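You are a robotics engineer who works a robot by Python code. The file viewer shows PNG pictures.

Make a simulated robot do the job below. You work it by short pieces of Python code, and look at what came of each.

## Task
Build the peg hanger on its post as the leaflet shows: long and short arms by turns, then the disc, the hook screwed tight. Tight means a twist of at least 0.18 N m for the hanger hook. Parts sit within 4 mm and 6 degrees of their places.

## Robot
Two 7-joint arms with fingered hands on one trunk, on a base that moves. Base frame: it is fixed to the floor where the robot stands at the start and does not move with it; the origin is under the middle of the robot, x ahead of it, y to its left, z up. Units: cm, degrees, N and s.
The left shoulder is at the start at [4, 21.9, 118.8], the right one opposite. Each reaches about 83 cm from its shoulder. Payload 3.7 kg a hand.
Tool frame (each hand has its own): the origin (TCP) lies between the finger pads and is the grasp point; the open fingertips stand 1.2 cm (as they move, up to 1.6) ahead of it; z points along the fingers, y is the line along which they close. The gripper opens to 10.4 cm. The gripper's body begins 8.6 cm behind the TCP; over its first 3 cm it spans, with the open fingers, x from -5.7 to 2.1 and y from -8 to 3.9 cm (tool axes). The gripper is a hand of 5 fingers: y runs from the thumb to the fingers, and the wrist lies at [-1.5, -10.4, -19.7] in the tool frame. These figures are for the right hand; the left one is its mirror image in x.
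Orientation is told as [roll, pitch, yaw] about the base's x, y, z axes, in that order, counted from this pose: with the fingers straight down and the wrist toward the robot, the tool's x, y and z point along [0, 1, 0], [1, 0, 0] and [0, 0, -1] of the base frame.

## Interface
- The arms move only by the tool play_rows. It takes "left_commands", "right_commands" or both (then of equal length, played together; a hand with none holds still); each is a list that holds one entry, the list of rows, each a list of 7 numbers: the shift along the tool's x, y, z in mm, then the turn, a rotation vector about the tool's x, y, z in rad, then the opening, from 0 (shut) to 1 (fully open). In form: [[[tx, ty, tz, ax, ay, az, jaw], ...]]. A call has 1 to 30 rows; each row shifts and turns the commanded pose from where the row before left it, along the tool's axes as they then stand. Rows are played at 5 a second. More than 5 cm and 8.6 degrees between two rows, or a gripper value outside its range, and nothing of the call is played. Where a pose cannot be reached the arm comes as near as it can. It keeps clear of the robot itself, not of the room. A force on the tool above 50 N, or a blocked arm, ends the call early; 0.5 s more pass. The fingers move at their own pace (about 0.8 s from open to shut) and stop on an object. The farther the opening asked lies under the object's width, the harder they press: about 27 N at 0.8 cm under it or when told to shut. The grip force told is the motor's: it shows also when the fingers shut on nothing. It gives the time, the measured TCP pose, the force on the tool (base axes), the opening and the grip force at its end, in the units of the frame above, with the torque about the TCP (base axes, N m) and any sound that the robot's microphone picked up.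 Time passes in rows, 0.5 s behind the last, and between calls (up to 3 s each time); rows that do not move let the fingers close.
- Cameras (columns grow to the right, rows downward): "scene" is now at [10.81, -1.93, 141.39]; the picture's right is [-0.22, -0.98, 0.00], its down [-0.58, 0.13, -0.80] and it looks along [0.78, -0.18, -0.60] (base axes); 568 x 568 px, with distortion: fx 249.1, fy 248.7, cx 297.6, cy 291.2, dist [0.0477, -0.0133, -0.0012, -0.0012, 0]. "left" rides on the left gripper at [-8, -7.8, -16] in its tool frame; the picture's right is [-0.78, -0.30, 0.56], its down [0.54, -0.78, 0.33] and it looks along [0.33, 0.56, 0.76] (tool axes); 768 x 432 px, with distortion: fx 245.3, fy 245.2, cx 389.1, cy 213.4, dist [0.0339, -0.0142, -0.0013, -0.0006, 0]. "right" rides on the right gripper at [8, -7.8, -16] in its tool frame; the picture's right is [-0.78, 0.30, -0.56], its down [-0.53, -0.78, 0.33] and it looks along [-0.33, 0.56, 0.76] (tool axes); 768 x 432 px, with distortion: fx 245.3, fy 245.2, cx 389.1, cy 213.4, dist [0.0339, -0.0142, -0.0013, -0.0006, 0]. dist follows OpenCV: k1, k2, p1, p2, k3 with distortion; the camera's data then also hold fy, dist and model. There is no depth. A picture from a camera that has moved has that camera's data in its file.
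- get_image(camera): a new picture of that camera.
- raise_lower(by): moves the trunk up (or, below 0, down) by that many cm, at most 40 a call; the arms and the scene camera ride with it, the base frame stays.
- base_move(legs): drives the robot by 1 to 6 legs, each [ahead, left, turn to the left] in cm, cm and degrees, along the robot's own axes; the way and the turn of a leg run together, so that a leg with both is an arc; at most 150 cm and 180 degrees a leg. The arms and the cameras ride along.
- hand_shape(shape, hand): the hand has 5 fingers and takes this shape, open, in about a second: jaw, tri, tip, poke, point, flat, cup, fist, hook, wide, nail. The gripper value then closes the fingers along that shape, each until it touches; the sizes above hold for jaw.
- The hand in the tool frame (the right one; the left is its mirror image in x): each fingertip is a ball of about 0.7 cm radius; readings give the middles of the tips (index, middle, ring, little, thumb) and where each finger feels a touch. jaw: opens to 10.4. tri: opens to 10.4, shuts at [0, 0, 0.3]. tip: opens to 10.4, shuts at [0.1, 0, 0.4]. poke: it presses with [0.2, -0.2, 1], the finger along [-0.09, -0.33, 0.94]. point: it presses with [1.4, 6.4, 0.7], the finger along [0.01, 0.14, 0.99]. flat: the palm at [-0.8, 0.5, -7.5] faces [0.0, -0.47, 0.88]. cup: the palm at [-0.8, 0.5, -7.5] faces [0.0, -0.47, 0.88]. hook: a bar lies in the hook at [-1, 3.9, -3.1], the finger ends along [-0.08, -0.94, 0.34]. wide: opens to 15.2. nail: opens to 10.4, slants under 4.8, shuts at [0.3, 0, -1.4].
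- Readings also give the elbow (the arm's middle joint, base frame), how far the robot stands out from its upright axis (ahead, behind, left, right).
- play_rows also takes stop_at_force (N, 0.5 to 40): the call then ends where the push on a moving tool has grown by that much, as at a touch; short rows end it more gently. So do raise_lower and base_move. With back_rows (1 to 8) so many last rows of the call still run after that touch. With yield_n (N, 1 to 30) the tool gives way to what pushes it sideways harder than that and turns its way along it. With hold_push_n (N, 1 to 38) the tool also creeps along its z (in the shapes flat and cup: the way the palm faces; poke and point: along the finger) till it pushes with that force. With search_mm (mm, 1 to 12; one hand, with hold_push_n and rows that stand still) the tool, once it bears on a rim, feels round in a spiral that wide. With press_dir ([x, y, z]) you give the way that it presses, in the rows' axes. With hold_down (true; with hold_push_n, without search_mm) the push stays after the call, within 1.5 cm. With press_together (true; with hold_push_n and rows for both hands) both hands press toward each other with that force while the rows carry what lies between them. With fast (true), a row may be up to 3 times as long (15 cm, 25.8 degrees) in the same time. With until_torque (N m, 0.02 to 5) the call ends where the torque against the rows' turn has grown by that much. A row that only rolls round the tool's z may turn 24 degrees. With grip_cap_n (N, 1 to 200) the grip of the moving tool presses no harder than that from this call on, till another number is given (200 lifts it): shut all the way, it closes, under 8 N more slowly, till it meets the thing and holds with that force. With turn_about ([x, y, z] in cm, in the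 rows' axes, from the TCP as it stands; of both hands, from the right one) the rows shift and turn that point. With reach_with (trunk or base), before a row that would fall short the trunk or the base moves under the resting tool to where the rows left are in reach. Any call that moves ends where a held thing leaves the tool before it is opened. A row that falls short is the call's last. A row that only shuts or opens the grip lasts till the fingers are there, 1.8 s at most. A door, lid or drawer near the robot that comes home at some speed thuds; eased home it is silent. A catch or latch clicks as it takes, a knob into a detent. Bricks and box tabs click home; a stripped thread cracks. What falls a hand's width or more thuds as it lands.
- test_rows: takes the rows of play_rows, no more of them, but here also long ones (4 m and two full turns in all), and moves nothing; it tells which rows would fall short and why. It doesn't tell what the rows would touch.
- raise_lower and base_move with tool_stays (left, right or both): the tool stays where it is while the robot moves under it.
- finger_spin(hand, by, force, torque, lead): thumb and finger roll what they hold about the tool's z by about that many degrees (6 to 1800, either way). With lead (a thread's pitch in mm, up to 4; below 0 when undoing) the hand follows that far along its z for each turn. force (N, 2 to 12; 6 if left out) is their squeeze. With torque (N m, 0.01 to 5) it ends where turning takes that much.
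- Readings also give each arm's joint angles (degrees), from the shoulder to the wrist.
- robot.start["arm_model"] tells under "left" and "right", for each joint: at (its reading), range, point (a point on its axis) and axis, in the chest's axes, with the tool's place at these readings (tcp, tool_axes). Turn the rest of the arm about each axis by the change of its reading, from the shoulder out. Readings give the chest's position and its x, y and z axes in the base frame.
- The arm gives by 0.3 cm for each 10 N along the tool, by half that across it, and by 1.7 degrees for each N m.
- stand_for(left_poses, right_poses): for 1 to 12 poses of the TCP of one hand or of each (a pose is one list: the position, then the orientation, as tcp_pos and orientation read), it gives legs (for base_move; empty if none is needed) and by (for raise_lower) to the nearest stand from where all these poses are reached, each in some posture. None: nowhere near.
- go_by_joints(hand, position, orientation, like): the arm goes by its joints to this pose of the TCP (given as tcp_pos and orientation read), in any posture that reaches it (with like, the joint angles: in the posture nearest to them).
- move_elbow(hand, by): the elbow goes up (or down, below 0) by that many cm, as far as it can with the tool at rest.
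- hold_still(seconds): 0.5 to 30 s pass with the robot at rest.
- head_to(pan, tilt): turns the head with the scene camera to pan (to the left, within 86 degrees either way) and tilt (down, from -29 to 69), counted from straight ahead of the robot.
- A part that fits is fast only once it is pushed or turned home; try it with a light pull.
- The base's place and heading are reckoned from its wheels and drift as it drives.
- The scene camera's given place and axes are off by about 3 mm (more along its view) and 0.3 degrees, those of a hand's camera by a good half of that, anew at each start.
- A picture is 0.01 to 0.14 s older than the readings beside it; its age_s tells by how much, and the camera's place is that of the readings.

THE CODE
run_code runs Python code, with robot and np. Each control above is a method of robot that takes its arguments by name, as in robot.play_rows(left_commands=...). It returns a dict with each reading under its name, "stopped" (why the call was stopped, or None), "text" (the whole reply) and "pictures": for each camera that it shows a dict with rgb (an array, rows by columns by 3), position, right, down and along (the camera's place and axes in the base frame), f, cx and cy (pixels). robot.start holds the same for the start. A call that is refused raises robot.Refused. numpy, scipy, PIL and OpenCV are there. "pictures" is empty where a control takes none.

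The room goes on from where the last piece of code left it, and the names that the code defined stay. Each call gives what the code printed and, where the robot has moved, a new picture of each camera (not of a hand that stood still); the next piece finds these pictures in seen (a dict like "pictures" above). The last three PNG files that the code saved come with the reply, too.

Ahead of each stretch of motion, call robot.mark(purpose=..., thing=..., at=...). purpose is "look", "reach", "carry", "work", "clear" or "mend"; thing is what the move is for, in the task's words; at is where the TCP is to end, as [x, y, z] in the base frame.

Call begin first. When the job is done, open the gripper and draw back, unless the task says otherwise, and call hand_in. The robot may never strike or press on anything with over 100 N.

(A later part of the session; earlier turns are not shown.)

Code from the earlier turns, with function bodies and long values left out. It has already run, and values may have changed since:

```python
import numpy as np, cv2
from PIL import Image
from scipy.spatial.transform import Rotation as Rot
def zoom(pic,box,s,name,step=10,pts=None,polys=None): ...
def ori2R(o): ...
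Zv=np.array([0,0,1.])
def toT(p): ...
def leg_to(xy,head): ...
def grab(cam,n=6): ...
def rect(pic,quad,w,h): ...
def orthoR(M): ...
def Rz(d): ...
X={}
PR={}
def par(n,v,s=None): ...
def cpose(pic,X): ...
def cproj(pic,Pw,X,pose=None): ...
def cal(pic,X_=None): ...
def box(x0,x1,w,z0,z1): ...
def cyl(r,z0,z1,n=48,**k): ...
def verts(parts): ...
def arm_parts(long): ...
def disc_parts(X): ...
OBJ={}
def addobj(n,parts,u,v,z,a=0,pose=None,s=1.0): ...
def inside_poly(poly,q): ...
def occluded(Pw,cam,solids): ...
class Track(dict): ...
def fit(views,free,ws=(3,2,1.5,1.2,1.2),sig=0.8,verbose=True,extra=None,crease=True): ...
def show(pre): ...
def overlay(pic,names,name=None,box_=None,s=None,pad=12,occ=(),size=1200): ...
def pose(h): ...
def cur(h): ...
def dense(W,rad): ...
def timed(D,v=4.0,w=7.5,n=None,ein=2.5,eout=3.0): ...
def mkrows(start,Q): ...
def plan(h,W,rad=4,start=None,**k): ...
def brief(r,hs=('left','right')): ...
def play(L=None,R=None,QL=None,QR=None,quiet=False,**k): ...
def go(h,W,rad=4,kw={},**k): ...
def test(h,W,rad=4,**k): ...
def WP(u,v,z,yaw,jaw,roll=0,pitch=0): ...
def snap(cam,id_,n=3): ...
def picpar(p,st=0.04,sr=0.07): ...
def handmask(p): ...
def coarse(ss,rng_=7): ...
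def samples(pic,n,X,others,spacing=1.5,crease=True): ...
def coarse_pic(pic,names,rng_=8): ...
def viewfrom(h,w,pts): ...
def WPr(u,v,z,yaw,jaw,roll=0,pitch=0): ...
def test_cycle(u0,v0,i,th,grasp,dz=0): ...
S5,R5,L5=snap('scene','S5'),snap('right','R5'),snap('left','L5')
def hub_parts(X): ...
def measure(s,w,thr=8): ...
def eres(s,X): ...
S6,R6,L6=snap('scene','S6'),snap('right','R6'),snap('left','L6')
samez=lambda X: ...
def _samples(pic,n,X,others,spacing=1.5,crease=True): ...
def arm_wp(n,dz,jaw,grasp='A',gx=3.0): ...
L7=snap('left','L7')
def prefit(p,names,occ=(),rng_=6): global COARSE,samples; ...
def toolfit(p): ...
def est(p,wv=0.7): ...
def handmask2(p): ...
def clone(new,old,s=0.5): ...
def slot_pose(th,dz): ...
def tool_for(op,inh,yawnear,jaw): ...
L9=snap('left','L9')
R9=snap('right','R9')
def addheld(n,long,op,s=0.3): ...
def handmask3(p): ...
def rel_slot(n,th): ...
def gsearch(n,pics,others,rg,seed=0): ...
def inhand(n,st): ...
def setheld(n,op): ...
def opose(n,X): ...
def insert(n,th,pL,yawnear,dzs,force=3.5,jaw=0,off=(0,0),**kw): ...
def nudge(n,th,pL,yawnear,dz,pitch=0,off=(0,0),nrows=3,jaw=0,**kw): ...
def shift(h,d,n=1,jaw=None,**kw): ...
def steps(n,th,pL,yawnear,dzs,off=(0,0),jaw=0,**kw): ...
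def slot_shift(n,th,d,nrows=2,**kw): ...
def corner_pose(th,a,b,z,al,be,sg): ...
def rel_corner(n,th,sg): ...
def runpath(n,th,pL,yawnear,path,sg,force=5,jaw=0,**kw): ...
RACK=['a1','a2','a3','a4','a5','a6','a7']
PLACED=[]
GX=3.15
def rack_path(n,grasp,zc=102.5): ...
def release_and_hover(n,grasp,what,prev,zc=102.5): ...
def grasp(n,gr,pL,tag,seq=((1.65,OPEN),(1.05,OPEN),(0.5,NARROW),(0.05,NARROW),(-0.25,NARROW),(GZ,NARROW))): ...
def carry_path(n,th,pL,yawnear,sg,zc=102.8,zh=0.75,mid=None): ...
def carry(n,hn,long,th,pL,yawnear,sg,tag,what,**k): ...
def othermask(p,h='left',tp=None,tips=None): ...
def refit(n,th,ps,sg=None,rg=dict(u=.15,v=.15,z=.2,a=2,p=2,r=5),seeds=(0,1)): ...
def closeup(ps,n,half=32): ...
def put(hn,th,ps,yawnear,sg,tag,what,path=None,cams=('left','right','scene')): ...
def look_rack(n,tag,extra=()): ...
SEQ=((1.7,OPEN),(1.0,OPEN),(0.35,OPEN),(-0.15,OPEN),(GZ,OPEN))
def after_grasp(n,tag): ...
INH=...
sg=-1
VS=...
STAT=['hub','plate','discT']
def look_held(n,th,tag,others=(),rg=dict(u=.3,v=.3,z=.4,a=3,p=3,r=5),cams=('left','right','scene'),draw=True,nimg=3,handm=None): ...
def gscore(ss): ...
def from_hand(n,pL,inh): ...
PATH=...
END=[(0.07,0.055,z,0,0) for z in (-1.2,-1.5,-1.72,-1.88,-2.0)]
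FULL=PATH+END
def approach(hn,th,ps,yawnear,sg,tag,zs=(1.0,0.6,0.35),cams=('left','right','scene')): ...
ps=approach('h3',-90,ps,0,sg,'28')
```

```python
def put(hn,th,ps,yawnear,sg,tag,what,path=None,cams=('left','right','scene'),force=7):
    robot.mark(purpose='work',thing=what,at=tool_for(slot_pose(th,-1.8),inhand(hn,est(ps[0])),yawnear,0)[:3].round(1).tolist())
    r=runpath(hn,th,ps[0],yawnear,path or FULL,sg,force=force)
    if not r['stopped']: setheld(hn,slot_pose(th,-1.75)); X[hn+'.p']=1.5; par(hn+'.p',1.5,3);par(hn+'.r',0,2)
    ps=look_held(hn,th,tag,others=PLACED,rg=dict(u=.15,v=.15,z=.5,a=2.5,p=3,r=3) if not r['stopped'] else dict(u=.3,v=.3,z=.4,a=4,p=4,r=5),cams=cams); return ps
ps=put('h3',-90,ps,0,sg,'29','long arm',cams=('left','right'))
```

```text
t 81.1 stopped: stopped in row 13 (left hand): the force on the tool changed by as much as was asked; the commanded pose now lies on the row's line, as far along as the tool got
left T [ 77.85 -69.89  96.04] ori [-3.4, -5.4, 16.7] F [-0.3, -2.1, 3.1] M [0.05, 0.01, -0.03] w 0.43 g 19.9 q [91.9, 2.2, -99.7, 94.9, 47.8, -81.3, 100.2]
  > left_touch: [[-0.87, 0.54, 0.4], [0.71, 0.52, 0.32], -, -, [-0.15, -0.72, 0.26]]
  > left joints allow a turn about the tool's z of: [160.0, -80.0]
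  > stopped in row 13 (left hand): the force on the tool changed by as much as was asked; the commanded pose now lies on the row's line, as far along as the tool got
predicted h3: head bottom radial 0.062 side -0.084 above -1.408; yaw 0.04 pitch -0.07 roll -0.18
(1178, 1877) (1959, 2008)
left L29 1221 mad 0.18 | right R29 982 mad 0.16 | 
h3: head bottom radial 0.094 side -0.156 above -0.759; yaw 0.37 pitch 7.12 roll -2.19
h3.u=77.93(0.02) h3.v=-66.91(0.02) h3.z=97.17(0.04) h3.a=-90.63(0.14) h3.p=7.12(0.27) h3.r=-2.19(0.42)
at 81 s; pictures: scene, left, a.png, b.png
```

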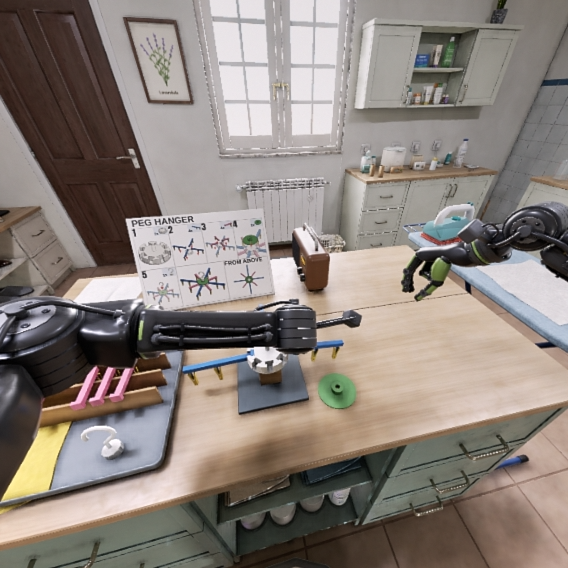

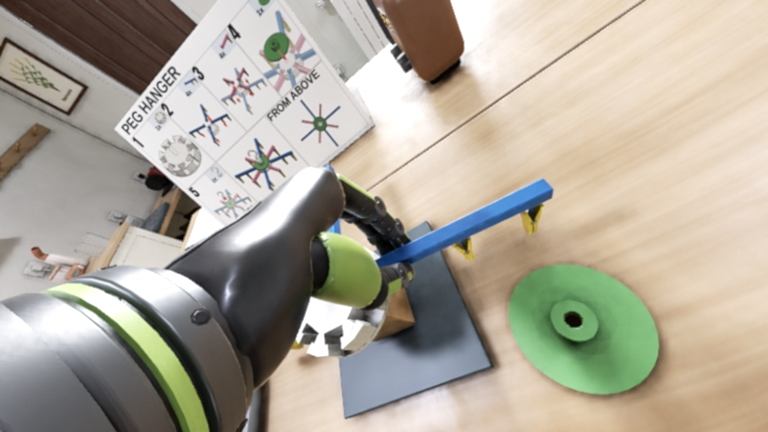

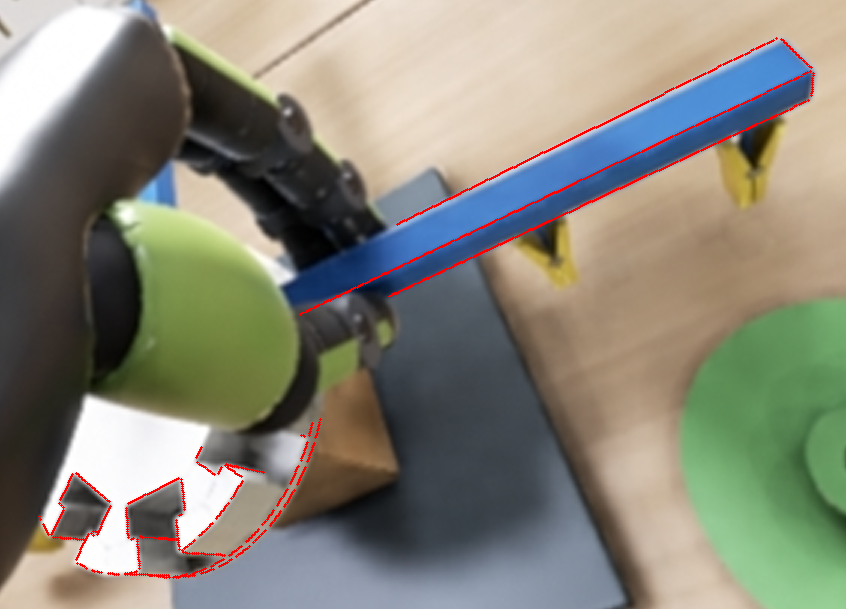

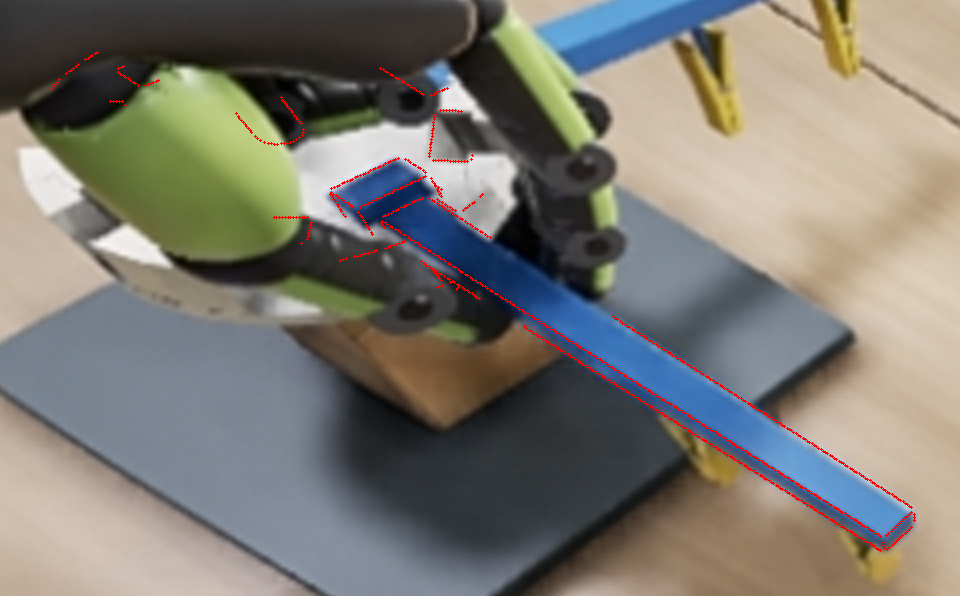

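```python
def unwedge(hn,th,ps,yawnear,tag,what,out=0.05,cams=('left','right')):
    b,e=rel_slot(hn,th); st=est(ps[0]); inh=inhand(hn,st); Q=[]
    seq=[(0.5,b[2]+0.04),(0,b[2]),(0,b[2]-0.2)]+[(0,z) for z in np.arange(b[2]-0.45,-1.95,-0.25)]+[(0,-1.98)]
    for f,z in seq:
        sp,sR=slot_pose(th,0); pb=sp-Zv*X['hD']+sR@[b[0]+out+np.radians(e[1])*0.3*(1-f),b[1],z]
        R=sR@Rot.from_euler('ZYX',[e[0]*f,e[1]*f-1.5*(1-f),e[2]*f],degrees=True).as_matrix()
        Q.append(tool_for((pb+R@[0,0,X['hD']],R),inh,yawnear,0))
    Q=np.array(Q); r=play(L=mkrows(st,Q),QL=Q,stop_at_force=7)
    c=cur('left'); Rt=ori2R(c[3:6]); setheld(hn,(c[:3]+Rt@inh[0],Rt@inh[1])); rel_slot(hn,th)
    if not r['stopped']: setheld(hn,slot_pose(th,-1.75)); X[hn+'.p']=1
    par(hn+'.p',X[hn+'.p'],3);par(hn+'.r',0,2)
    return look_held(hn,th,tag,others=PLACED,rg=dict(u=.2,v=.2,z=.5,a=2.5,p=4,r=3),cams=cams)
ps=unwedge('h3',-90,ps,0,'30','long arm')
```

```text
h3: head bottom radial 0.094 side -0.156 above -0.759; yaw 0.37 pitch 7.12 roll -2.19
t 82.9 stopped: None
left T [ 77.88 -69.79  95.59] ori [-12.0, -7.9, 16.8] F [-0.2, -2.0, 4.8] M [0.06, 0.09, -0.01] w 0.42 g 20.1 q [88.5, 7.4, -99.4, 100.5, 39.5, -76.3, 106.3]
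  > left_touch: [[-0.89, 0.59, 0.47], [0.67, 0.51, 0.28], -, -, [-0.05, -0.57, 0.35]]
  > left joints allow a turn about the tool's z of: [180.0, -110.0]
h3: head bottom radial 0.066 side -0.128 above -1.827; yaw -0.33 pitch -1.45 roll 0.37
(1763, 1889) (1911, 1911)
left L30 1167 mad 0.17 | right R30 984 mad 0.17 | 
h3: head bottom radial 0.110 side -0.083 above -1.537; yaw 0.35 pitch 2.44 roll -1.26
h3.u=77.98(0.02) h3.v=-66.83(0.02) h3.z=96.40(0.04) h3.a=-90.65(0.14) h3.p=2.44(0.25) h3.r=-1.26(0.42)
at 83 s; pictures: scene, left, a.png, b.png
```

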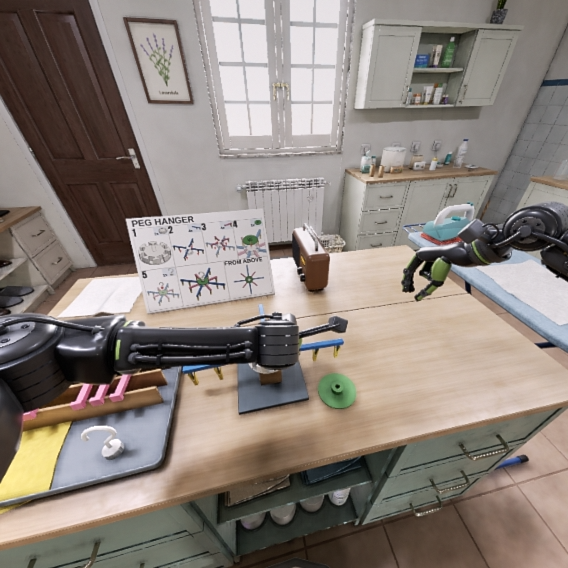

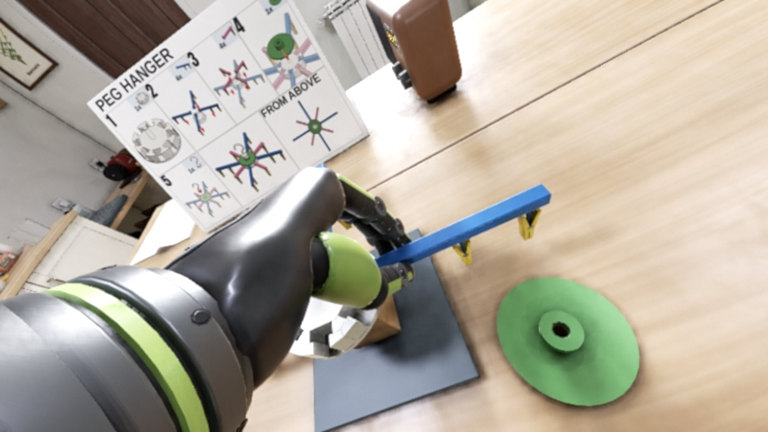

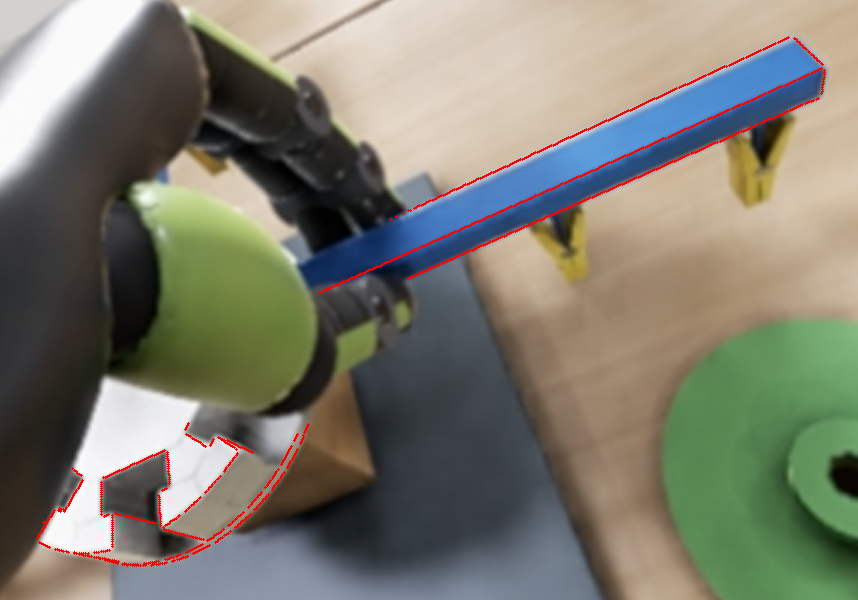

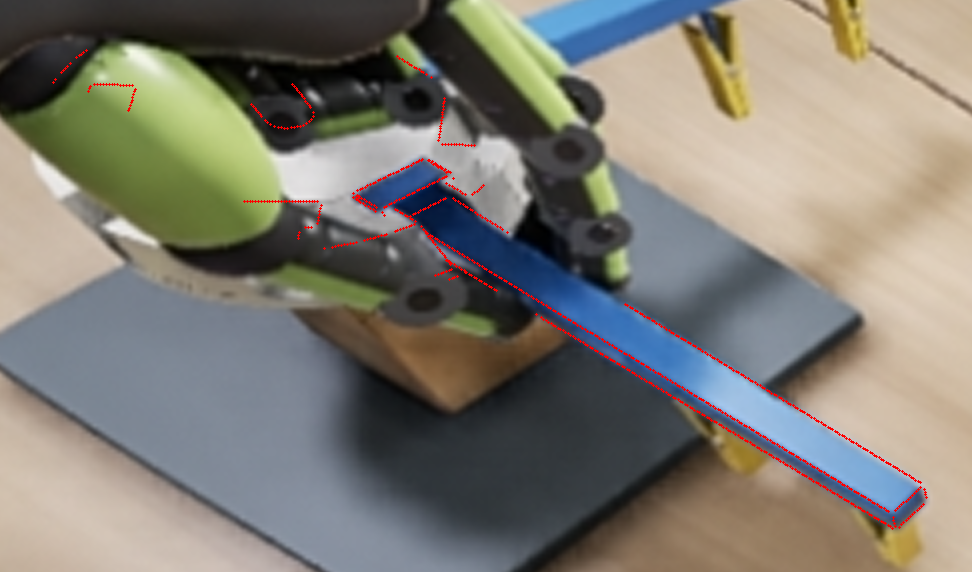

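```python
p=ps[1]; q=cproj(p,opose('h3',X)[0],X)[0].astype(int); bx=(q[0]-26,q[1]-22,q[0]+26,q[1]+22)
zoom(p,bx,14,'t.png',step=0); a=np.array(Image.open('t.png'))
sv={k:X[k] for k in X if k.startswith('h3.')}; setheld('h3',slot_pose(-90,-1.8))
b=overlay(p,['hub','h3'],box_=bx,s=14); X.update(sv)
Image.fromarray(np.hstack([a,b])).save('a.png'); show(['L30','R30'])
```

```text
L30.tx=0.12(0.02) L30.rx=0.06(0.06) L30.ty=-0.05(0.03) L30.ry=-0.08(0.05) L30.tz=0.22(0.01) L30.rz=-0.11(0.03)
R30.tx=0.01(0.04) R30.rx=-0.06(0.07) R30.ty=-0.19(0.05) R30.ry=0.11(0.06) R30.tz=0.01(0.04) R30.rz=0.05(0.03)
at 83 s; pictures: t.png, a.png
```

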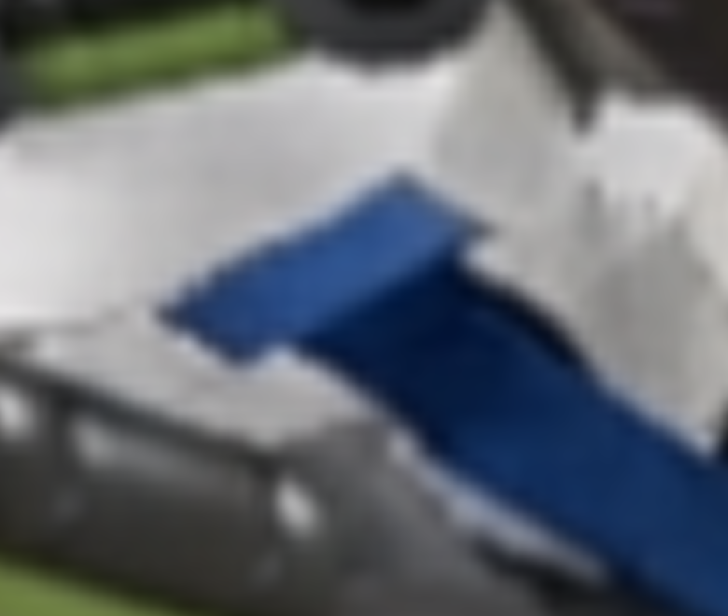

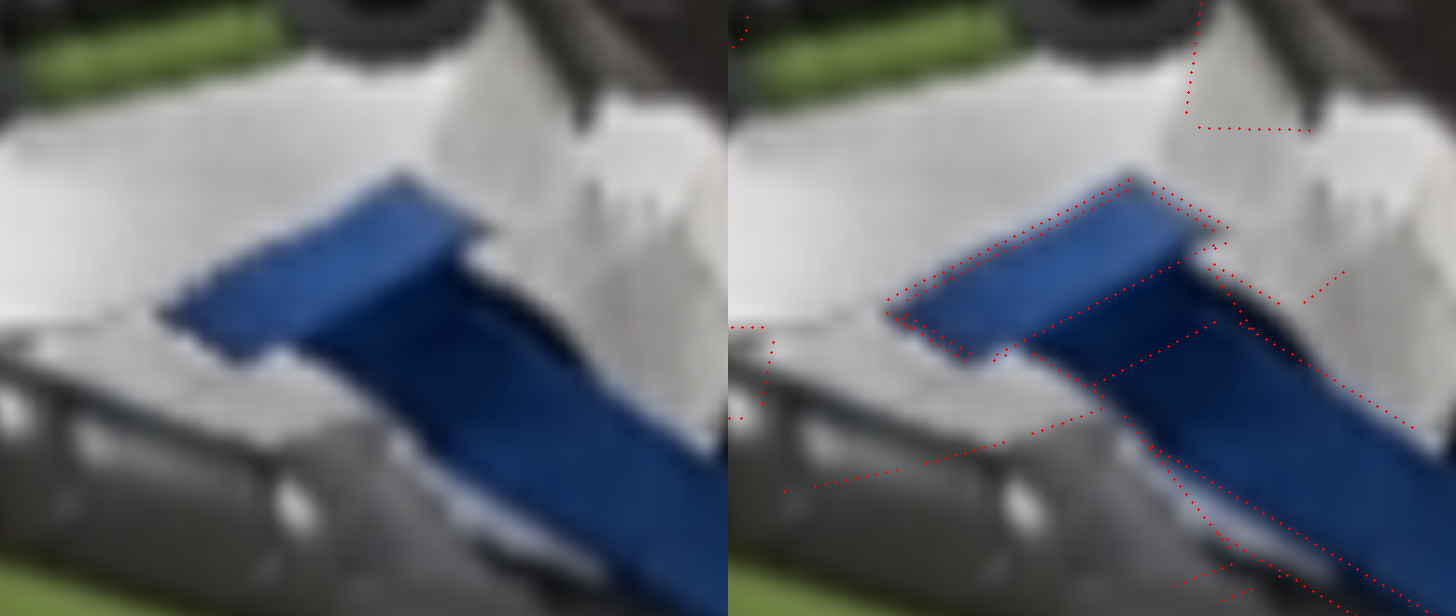

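```python
KEEP=[(ps[0],STAT,['h1','h2','h3']),(ps[1],STAT,['h1','h2','h3'])]
OPEN2=0.165
st,W=rack_path('a2','A',zc=104); 
W[1][6]=W[2][6]=OPEN2
test('left',W+[arm_wp('a2',-0.4,0.1,'A',GX)],[3,4,0.1],start=st)
_rp=rack_path
def rack_path(n,grasp,zc=102.5):
    st,W=_rp(n,grasp,zc); W[0][3:5]*=0.5; return st,W
r=release_and_hover('a2','A','long arm','long arm',zc=104)
PLACED.append('h3'); setheld('h3',slot_pose(-90,-1.78)); X['h3.p']=1.8
pL=look_rack('a2','31')
Rr_=snap('right','R31'); picpar(Rr_,0.1,0.12); prefit(Rr_,STAT,PLACED); S_=snap('scene','S31'); picpar(S_,0.1,0.12); prefit(S_,STAT,PLACED)
for n,th in (('h1',0),('h2',90),('h3',-90)):
    for k in 'uvz': PR[f'{n}.{k}']=(X[f'{n}.{k}'],0.1)
    gsearch(n,[Rr_,S_],['hub']+PLACED,dict(u=.08,v=.08,z=.1,a=3,p=3))
    fit([(p,[n],['hub']+PLACED) for p in (Rr_,S_)],lambda k:k.startswith(n+'.'),ws=(1.5,1.2),verbose=False); rel_slot(n,th)
overlay(Rr_,['hub']+PLACED,'b.png');
```

```text
21 rows: every row is in reach
opened 1.99 None [0.0, 0.9, 0.2]
t 90.2 stopped: None
left T [ 78.93 -13.73  95.25] ori [-0.1, 0.0, -71.9] F [-0.6, 0.9, 0.1] M [-0.01, 0.0, 0.0] w 1.97 g 0.2 q [82.3, 56.4, -82.6, 43.7, 122.6, -95.3, -101.2]
  > left joints allow a turn about the tool's z of: [20.0, -270.0]
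[ 2.  -0.5]
left L31 476 mad 0.18 | 
{'a2': [-0.02, 0.04, 0.25], 'a3': [0.0, 0.01, 0.12], 'a5': [-0.01, -0.06, -0.09], 'a6': [0.0, 0.02, 0.12], 'a7': [-0.0, 0.02, 0.45]}
L31.tx=0.11(0.05) L31.rx=0.03(0.10) L31.ty=0.06(0.06) L31.ry=-0.16(0.10) L31.tz=0.06(0.06) L31.rz=0.02(0.09)
tool [ 79.02 -13.7   95.31] [  0.   -0.  -72.    0.2] aim [ 79.18 -13.45  93.66]
h1: head bottom radial -0.079 side 0.107 above -1.810; yaw -0.75 pitch 2.04 roll 0.92
h2: head bottom radial -0.033 side 0.026 above -1.816; yaw 1.93 pitch 1.11 roll 0.28
h3: head bottom radial -0.092 side 0.018 above -1.719; yaw 0.65 pitch 3.74 roll -1.26
at 90 s; pictures: scene, left, a.png, b.png
```

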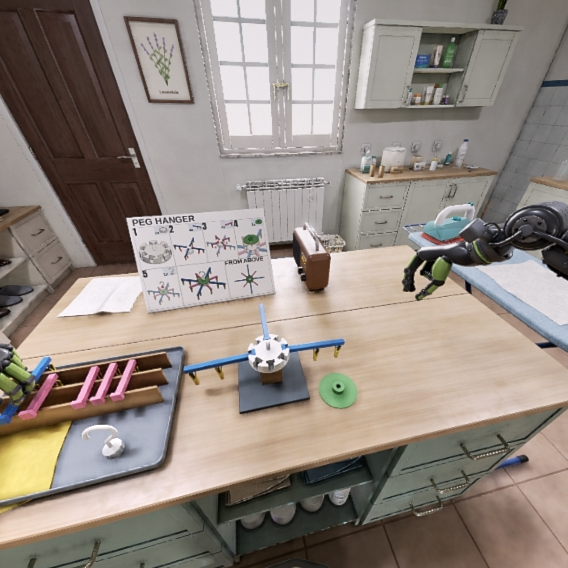

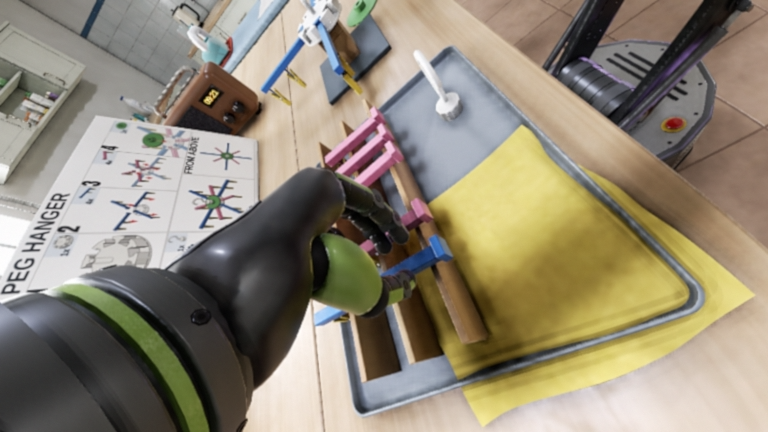

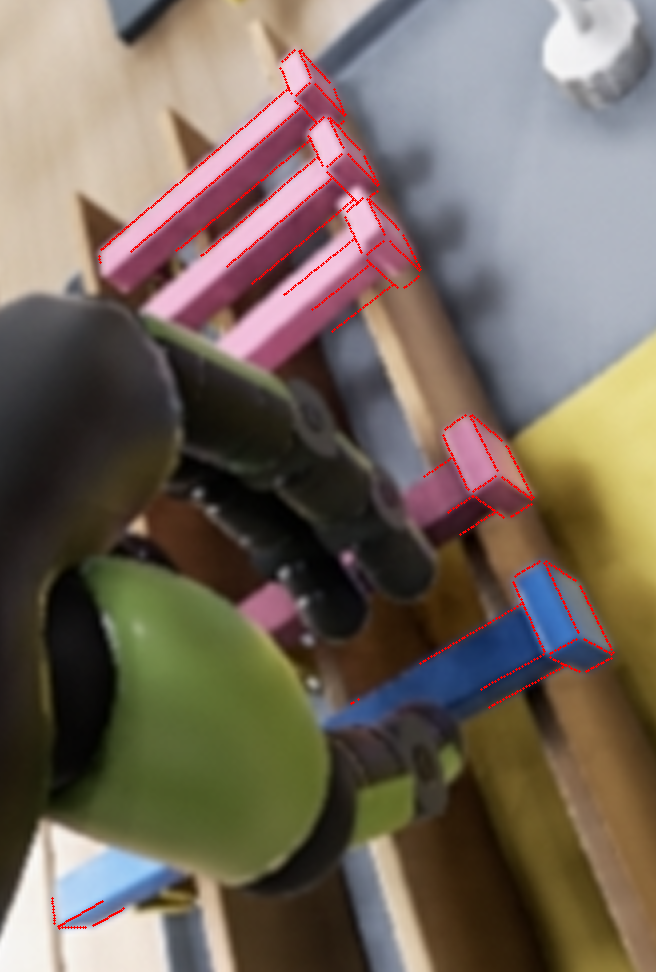

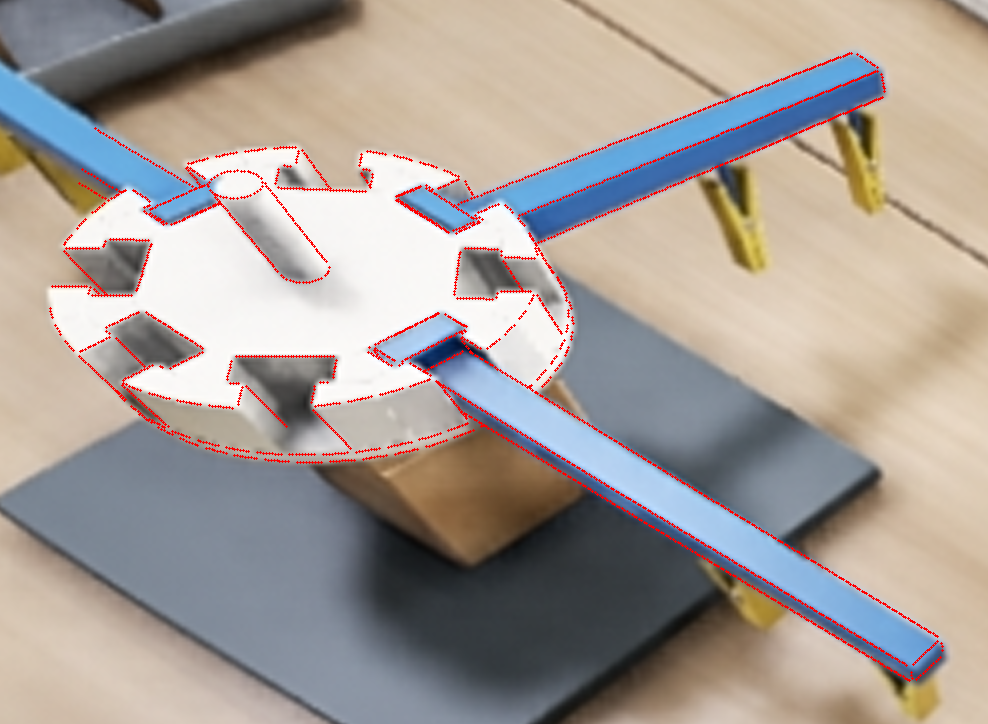

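```python
def grasp(n,gr,pL,tag,seq=SEQ,bias=0.0,gx=None):
    st=est(pL,0.9); Q=np.array([arm_wp(n,dz,j,gr,gx or GX) for dz,j in seq])
    for q in Q: q[:3]+=ori2R(q[3:6])[:,1]*bias
    r=play(L=mkrows(st,Q),QL=Q,stop_at_force=6)
    if r['stopped']: return None
    r=play(L=[[0,0,0,0,0,0,0.0]],grip_cap_n=20)
    return after_grasp(n,tag)
pL=grasp('a2','A',pL,'32',seq=((1.3,0.155),(0.8,0.155),(0.3,0.155),(-0.12,0.155),(-0.33,0.155)),bias=0.0)
if pL:
  for sg in (1,-1):
    st,W,INH=carry_path('a2',180,pL,90,sg,zc=104.5); test('left',W+[tool_for(slot_pose(180,-1.9),INH,90,0)],[2.5,2.5,0.1],start=st)
```

```text
t 91.6 stopped: None
left T [ 78.95 -13.34  93.56] ori [0.0, 0.0, -72.6] F [1.0, 0.1, -0.6] M [0.01, 0.01, 0.0] w 1.58 g 0.0 q [80.3, 55.2, -82.2, 40.9, 122.4, -95.0, -104.0]
  > left joints allow a turn about the tool's z of: [20.0, -270.0]
t 92.9 stopped: None
left T [ 78.97 -13.3   93.53] ori [0.0, 0.0, -72.6] F [0.0, -0.5, 0.9] M [-0.02, -0.04, 0.01] w 0.67 g 19.8 q [80.3, 55.1, -82.2, 40.7, 122.4, -95.1, -104.1]
  > left_mean force: [0.25, 0.11, 0.22]
  > left_touch: [[-0.85, 0.63, 0.36], [0.77, 0.52, 0.42], -, -, [-0.02, -0.59, 0.32]]
  > right_mean force: [-0.07, -0.11, 0.09]
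  > left joints allow a turn about the tool's z of: [20.0, -270.0]
[2. 0.]
(703, 901)
left L32 157 mad 0.36 | 
tool [ 79.04 -13.19  93.7 ] in hand [-2.96 -0.03  0.03] yaw 1.3
33 rows: left hand would fall short: row 26 (row 26: the arm would meet the robot's body; short by 5.4 cm and 9.0 degrees; another posture of the arm reaches the last pose; with reach_with the robot looks for a place from which the rows are in reach)
33 rows: every row is in reach
at 93 s; pictures: scene, left, a.png
```

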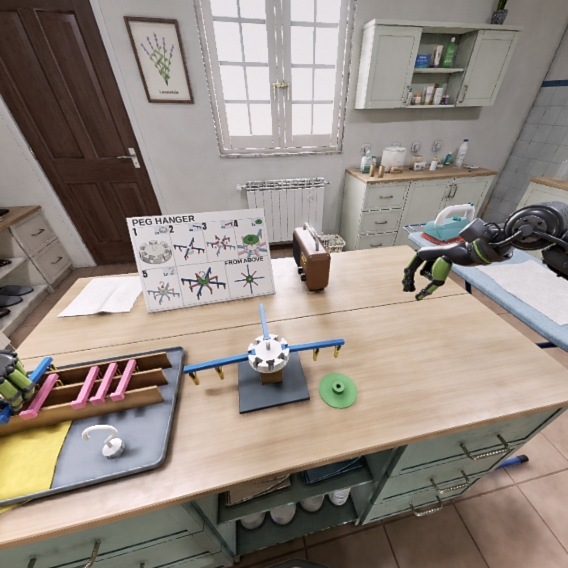

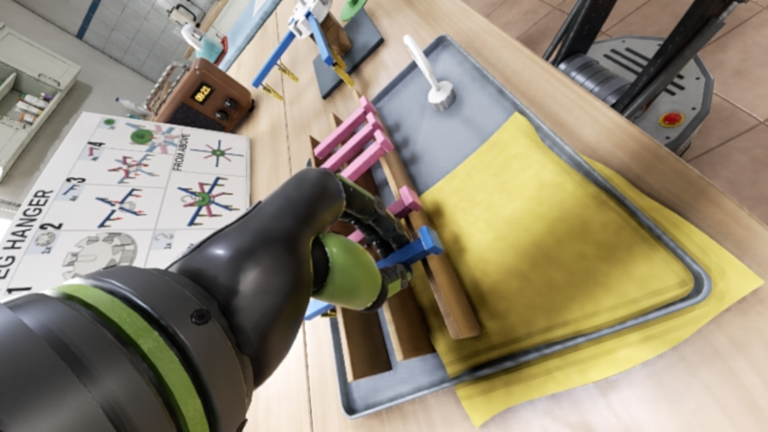

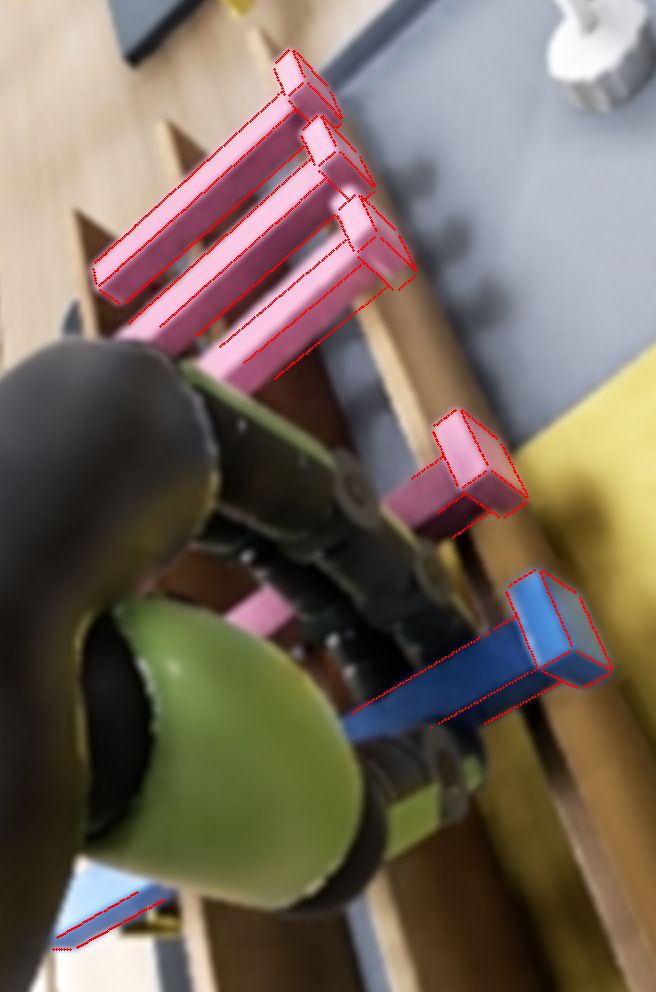

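```python
robot.mark(purpose='mend',thing='long arm',at=arm_wp('a2',-0.35,0,'A',GX)[:3].round(1).tolist())
r=play(L=[[0,0,0,0,0,0,0.16]],quiet=True)
r=play(L=[[1.0,0.5,2.2,0,0,0,0.16],[0.8,0.3,1.4,0,0,0,0.16]],stop_at_force=6)
r=play(L=[[0,0,0,0,0,0,0.0]],grip_cap_n=20)
pL=after_grasp('a2','33')
sg=-1
st,W,INH=carry_path('a2',180,pL,90,sg,zc=104.5); test('left',W+[tool_for(slot_pose(180,-1.9),INH,90,0)],[2.5,2.5,0.1],start=st)
rows,Q=plan('left',W,2.5,start=st,v=3.5)
for q in Q[::2]:
    Rt=ori2R(q[3:6]); hd=q[:3]+Rt@INH[0]; Ra=Rt@INH[1]; print(toT(q[:3]).round(1),'peg1',toT(hd+Ra@[8.2,0,-5.6]).round(1),'peg2',toT(hd+Ra@[14,0,-5.6]).round(1))
```

```text
t 95.1 stopped: None
left T [ 79.08 -13.42  93.27] ori [0.0, 0.0, -72.7] F [0.1, -0.4, 0.6] M [0.01, 0.01, -0.01] w 1.78 g 0.1 q [79.9, 54.5, -82.2, 39.8, 122.3, -94.9, -104.6]
  > left joints allow a turn about the tool's z of: [20.0, -260.0]
t 96.0 stopped: None
left T [ 79.08 -13.42  93.26] ori [0.0, 0.0, -72.6] F [0.0, 0.3, 0.7] M [0.01, 0.04, 0.01] w 0.88 g 20.0 q [79.9, 54.5, -82.2, 39.9, 122.3, -94.9, -104.5]
  > left_mean force: [0.11, -0.2, 0.13]
  > left_touch: [[-0.79, 0.51, 0.43], [0.9, 0.47, 0.29], -, -, [0.0, -0.69, 0.28]]
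  > right_mean force: [-0.27, 0.16, 0.12]
  > left joints allow a turn about the tool's z of: [20.0, -260.0]
[ 1.  -0.5]
(748, 981)
left L33 148 mad 0.35 | 
tool [ 79.17 -13.46  93.24] in hand [-3.08 -0.02 -0.43] yaw -0.2
33 rows: every row is in reach
[ 79.2 -13.5  93.9] peg1 [ 84.3 -13.4  88.8] peg2 [ 90.1 -13.4  88.8]
[ 79.2 -13.5  99.5] peg1 [ 84.3 -13.4  94.3] peg2 [ 90.1 -13.4  94.3]
[ 78.9 -15.5 104.5] peg1 [ 84.  -14.7  99.4] peg2 [ 89.7 -14.   99.4]
[ 78.3 -19.6 104.5] peg1 [ 83.1 -17.4  99.5] peg2 [ 88.5 -15.2  99.7]
[ 77.7 -23.6 104.5] peg1 [ 81.8 -20.2  99.6] peg2 [ 86.4 -16.7  99.9]
[ 77.1 -27.7 104.5] peg1 [ 80.2 -23.2  99.7] peg2 [ 83.8 -18.6 100.2]
[ 76.5 -31.7 104.5] peg1 [ 78.4 -26.5  99.9] peg2 [ 80.6 -21.2 100.4]
[ 75.9 -35.8 104.5] peg1 [ 76.3 -30.1 100. ] peg2 [ 77.2 -24.4 100.7]
[ 75.3 -39.9 104.5] peg1 [ 74.2 -34.2 100.1] peg2 [ 73.6 -28.5 100.9]
[ 74.7 -43.9 104.5] peg1 [ 72.1 -38.6 100.2] peg2 [ 70.  -33.3 101.2]
[ 74.1 -48.  104.5] peg1 [ 70.1 -43.5 100.4] peg2 [ 66.8 -38.8 101.4]
[ 73.4 -52.1 104.5] peg1 [ 68.4 -48.7 100.5] peg2 [ 64.  -45.  101.7]
[ 72.8 -56.1 104.5] peg1 [ 67.  -54.2 100.7] peg2 [ 61.9 -51.7 102. ]
[ 72.2 -60.2 104.5] peg1 [ 66.  -59.8 100.8] peg2 [ 60.5 -58.7 102.2]
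[ 71.8 -63.1 101.6] peg1 [ 65.5 -63.9  98. ] peg2 [ 59.9 -63.8  99.5]
[ 71.8 -63.1  99.3] peg1 [ 65.5 -63.9  95.7] peg2 [ 59.9 -63.8  97.2]
at 96 s; pictures: scene, left, a.png
```

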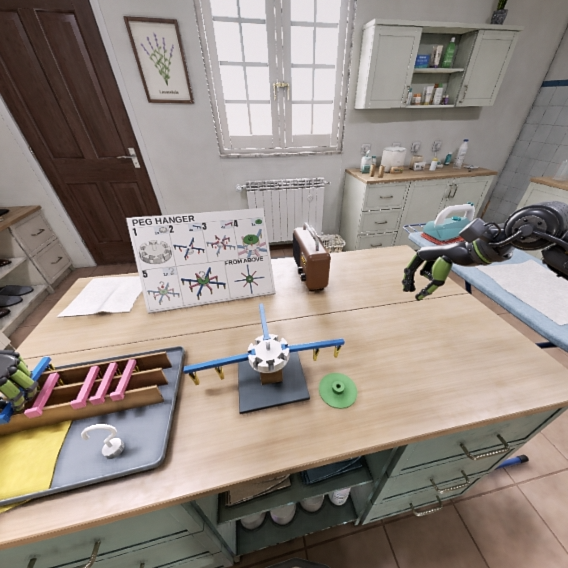

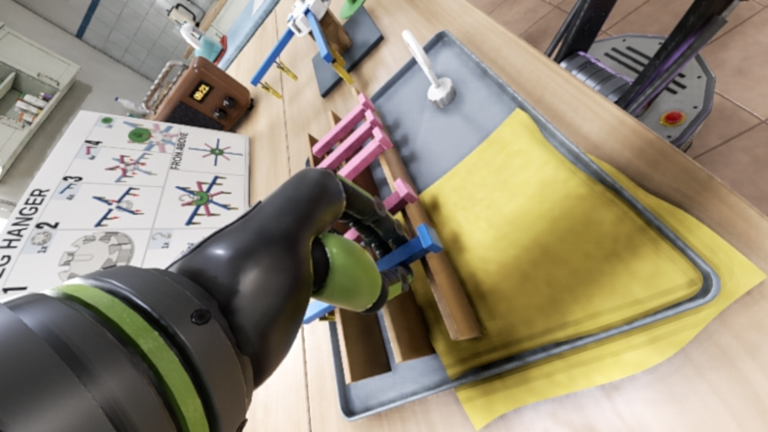

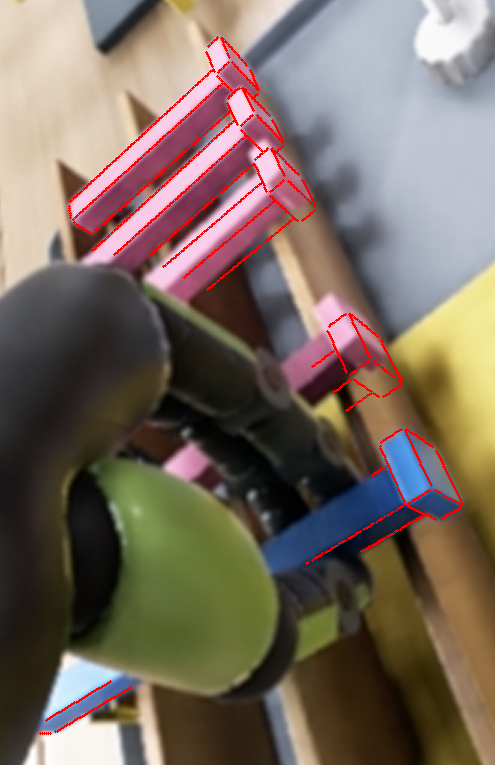

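```python
def carry(n,hn,long,th,pL,yawnear,sg,tag,what,zh=1.1,cams=('left','right','scene'),**k):
    st,W,inh=carry_path(n,th,pL,yawnear,sg,zh=zh,**k)
    robot.mark(purpose='carry',thing=what,at=tool_for(slot_pose(th,-1.8),inh,yawnear,0)[:3].round(1).tolist())
    rows,Q=plan('left',W,2.5,start=st,v=3.5,w=8.2)
    if len(rows)>30: rows,Q=plan('left',W,2.5,start=st,v=4.3,w=8.4,ein=2,eout=2)
    print(len(rows),'rows'); r=play(L=rows,QL=Q)
    RACK.remove(n)
    if r['stopped']: return None
    op=corner_pose(th,0.2,0.2,zh,15,10,sg); addheld(hn,long,op); X[hn+'.a']=th
    c=cur('left'); Rt=ori2R(c[3:6]); setheld(hn,(c[:3]+[0,0,0.15]+Rt@inh[0],Rt@inh[1])); par(hn+'.p',X[hn+'.p'],4);par(hn+'.r',X[hn+'.r'],4)
    ps=look_held(hn,th,tag,others=PLACED,rg=dict(u=.35,v=.35,z=.35,a=4,p=4,r=6),cams=cams); rel_corner(hn,th,sg); print('in hand',inhand(hn,est(ps[0]))[0].round(2)); return ps
ps=carry('a2','h4',1,180,pL,90,sg,'34','long arm',zc=104.5)
```

```text
29 rows
t 102.9 stopped: None
left T [ 71.81 -63.19  99.85] ori [15.7, 10.1, 108.6] F [-0.3, 0.3, -0.4] M [-0.01, -0.01, 0.02] w 0.61 g 20.6 q [100.8, -7.5, -103.0, 63.9, 109.2, -112.2, 154.5]
  > left_touch: [[-0.92, 0.47, 0.34], [0.82, 0.48, 0.45], -, -, [-0.01, -0.69, 0.26]]
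  > left joints allow a turn about the tool's z of: [260.0, -40.0]
(1357, 1877) (1967, 2101)
left L34 1134 mad 0.24 | right R34 1196 mad 0.16 | scene S34 438 mad 0.22 | 
h4: head bottom radial -0.410 side 0.303 above 1.840; yaw -1.71 pitch -12.70 roll 12.99
h4.u=75.35(0.01) h4.v=-63.27(0.02) h4.z=99.72(0.02) h4.a=177.29(0.12) h4.p=-12.70(0.45) h4.r=12.99(0.95)
corner a,b,z [-0.321  0.397  1.536]
in hand [-3.23 -0.15 -0.64]
at 103 s; pictures: scene, left, a.png, b.png, c.png
```

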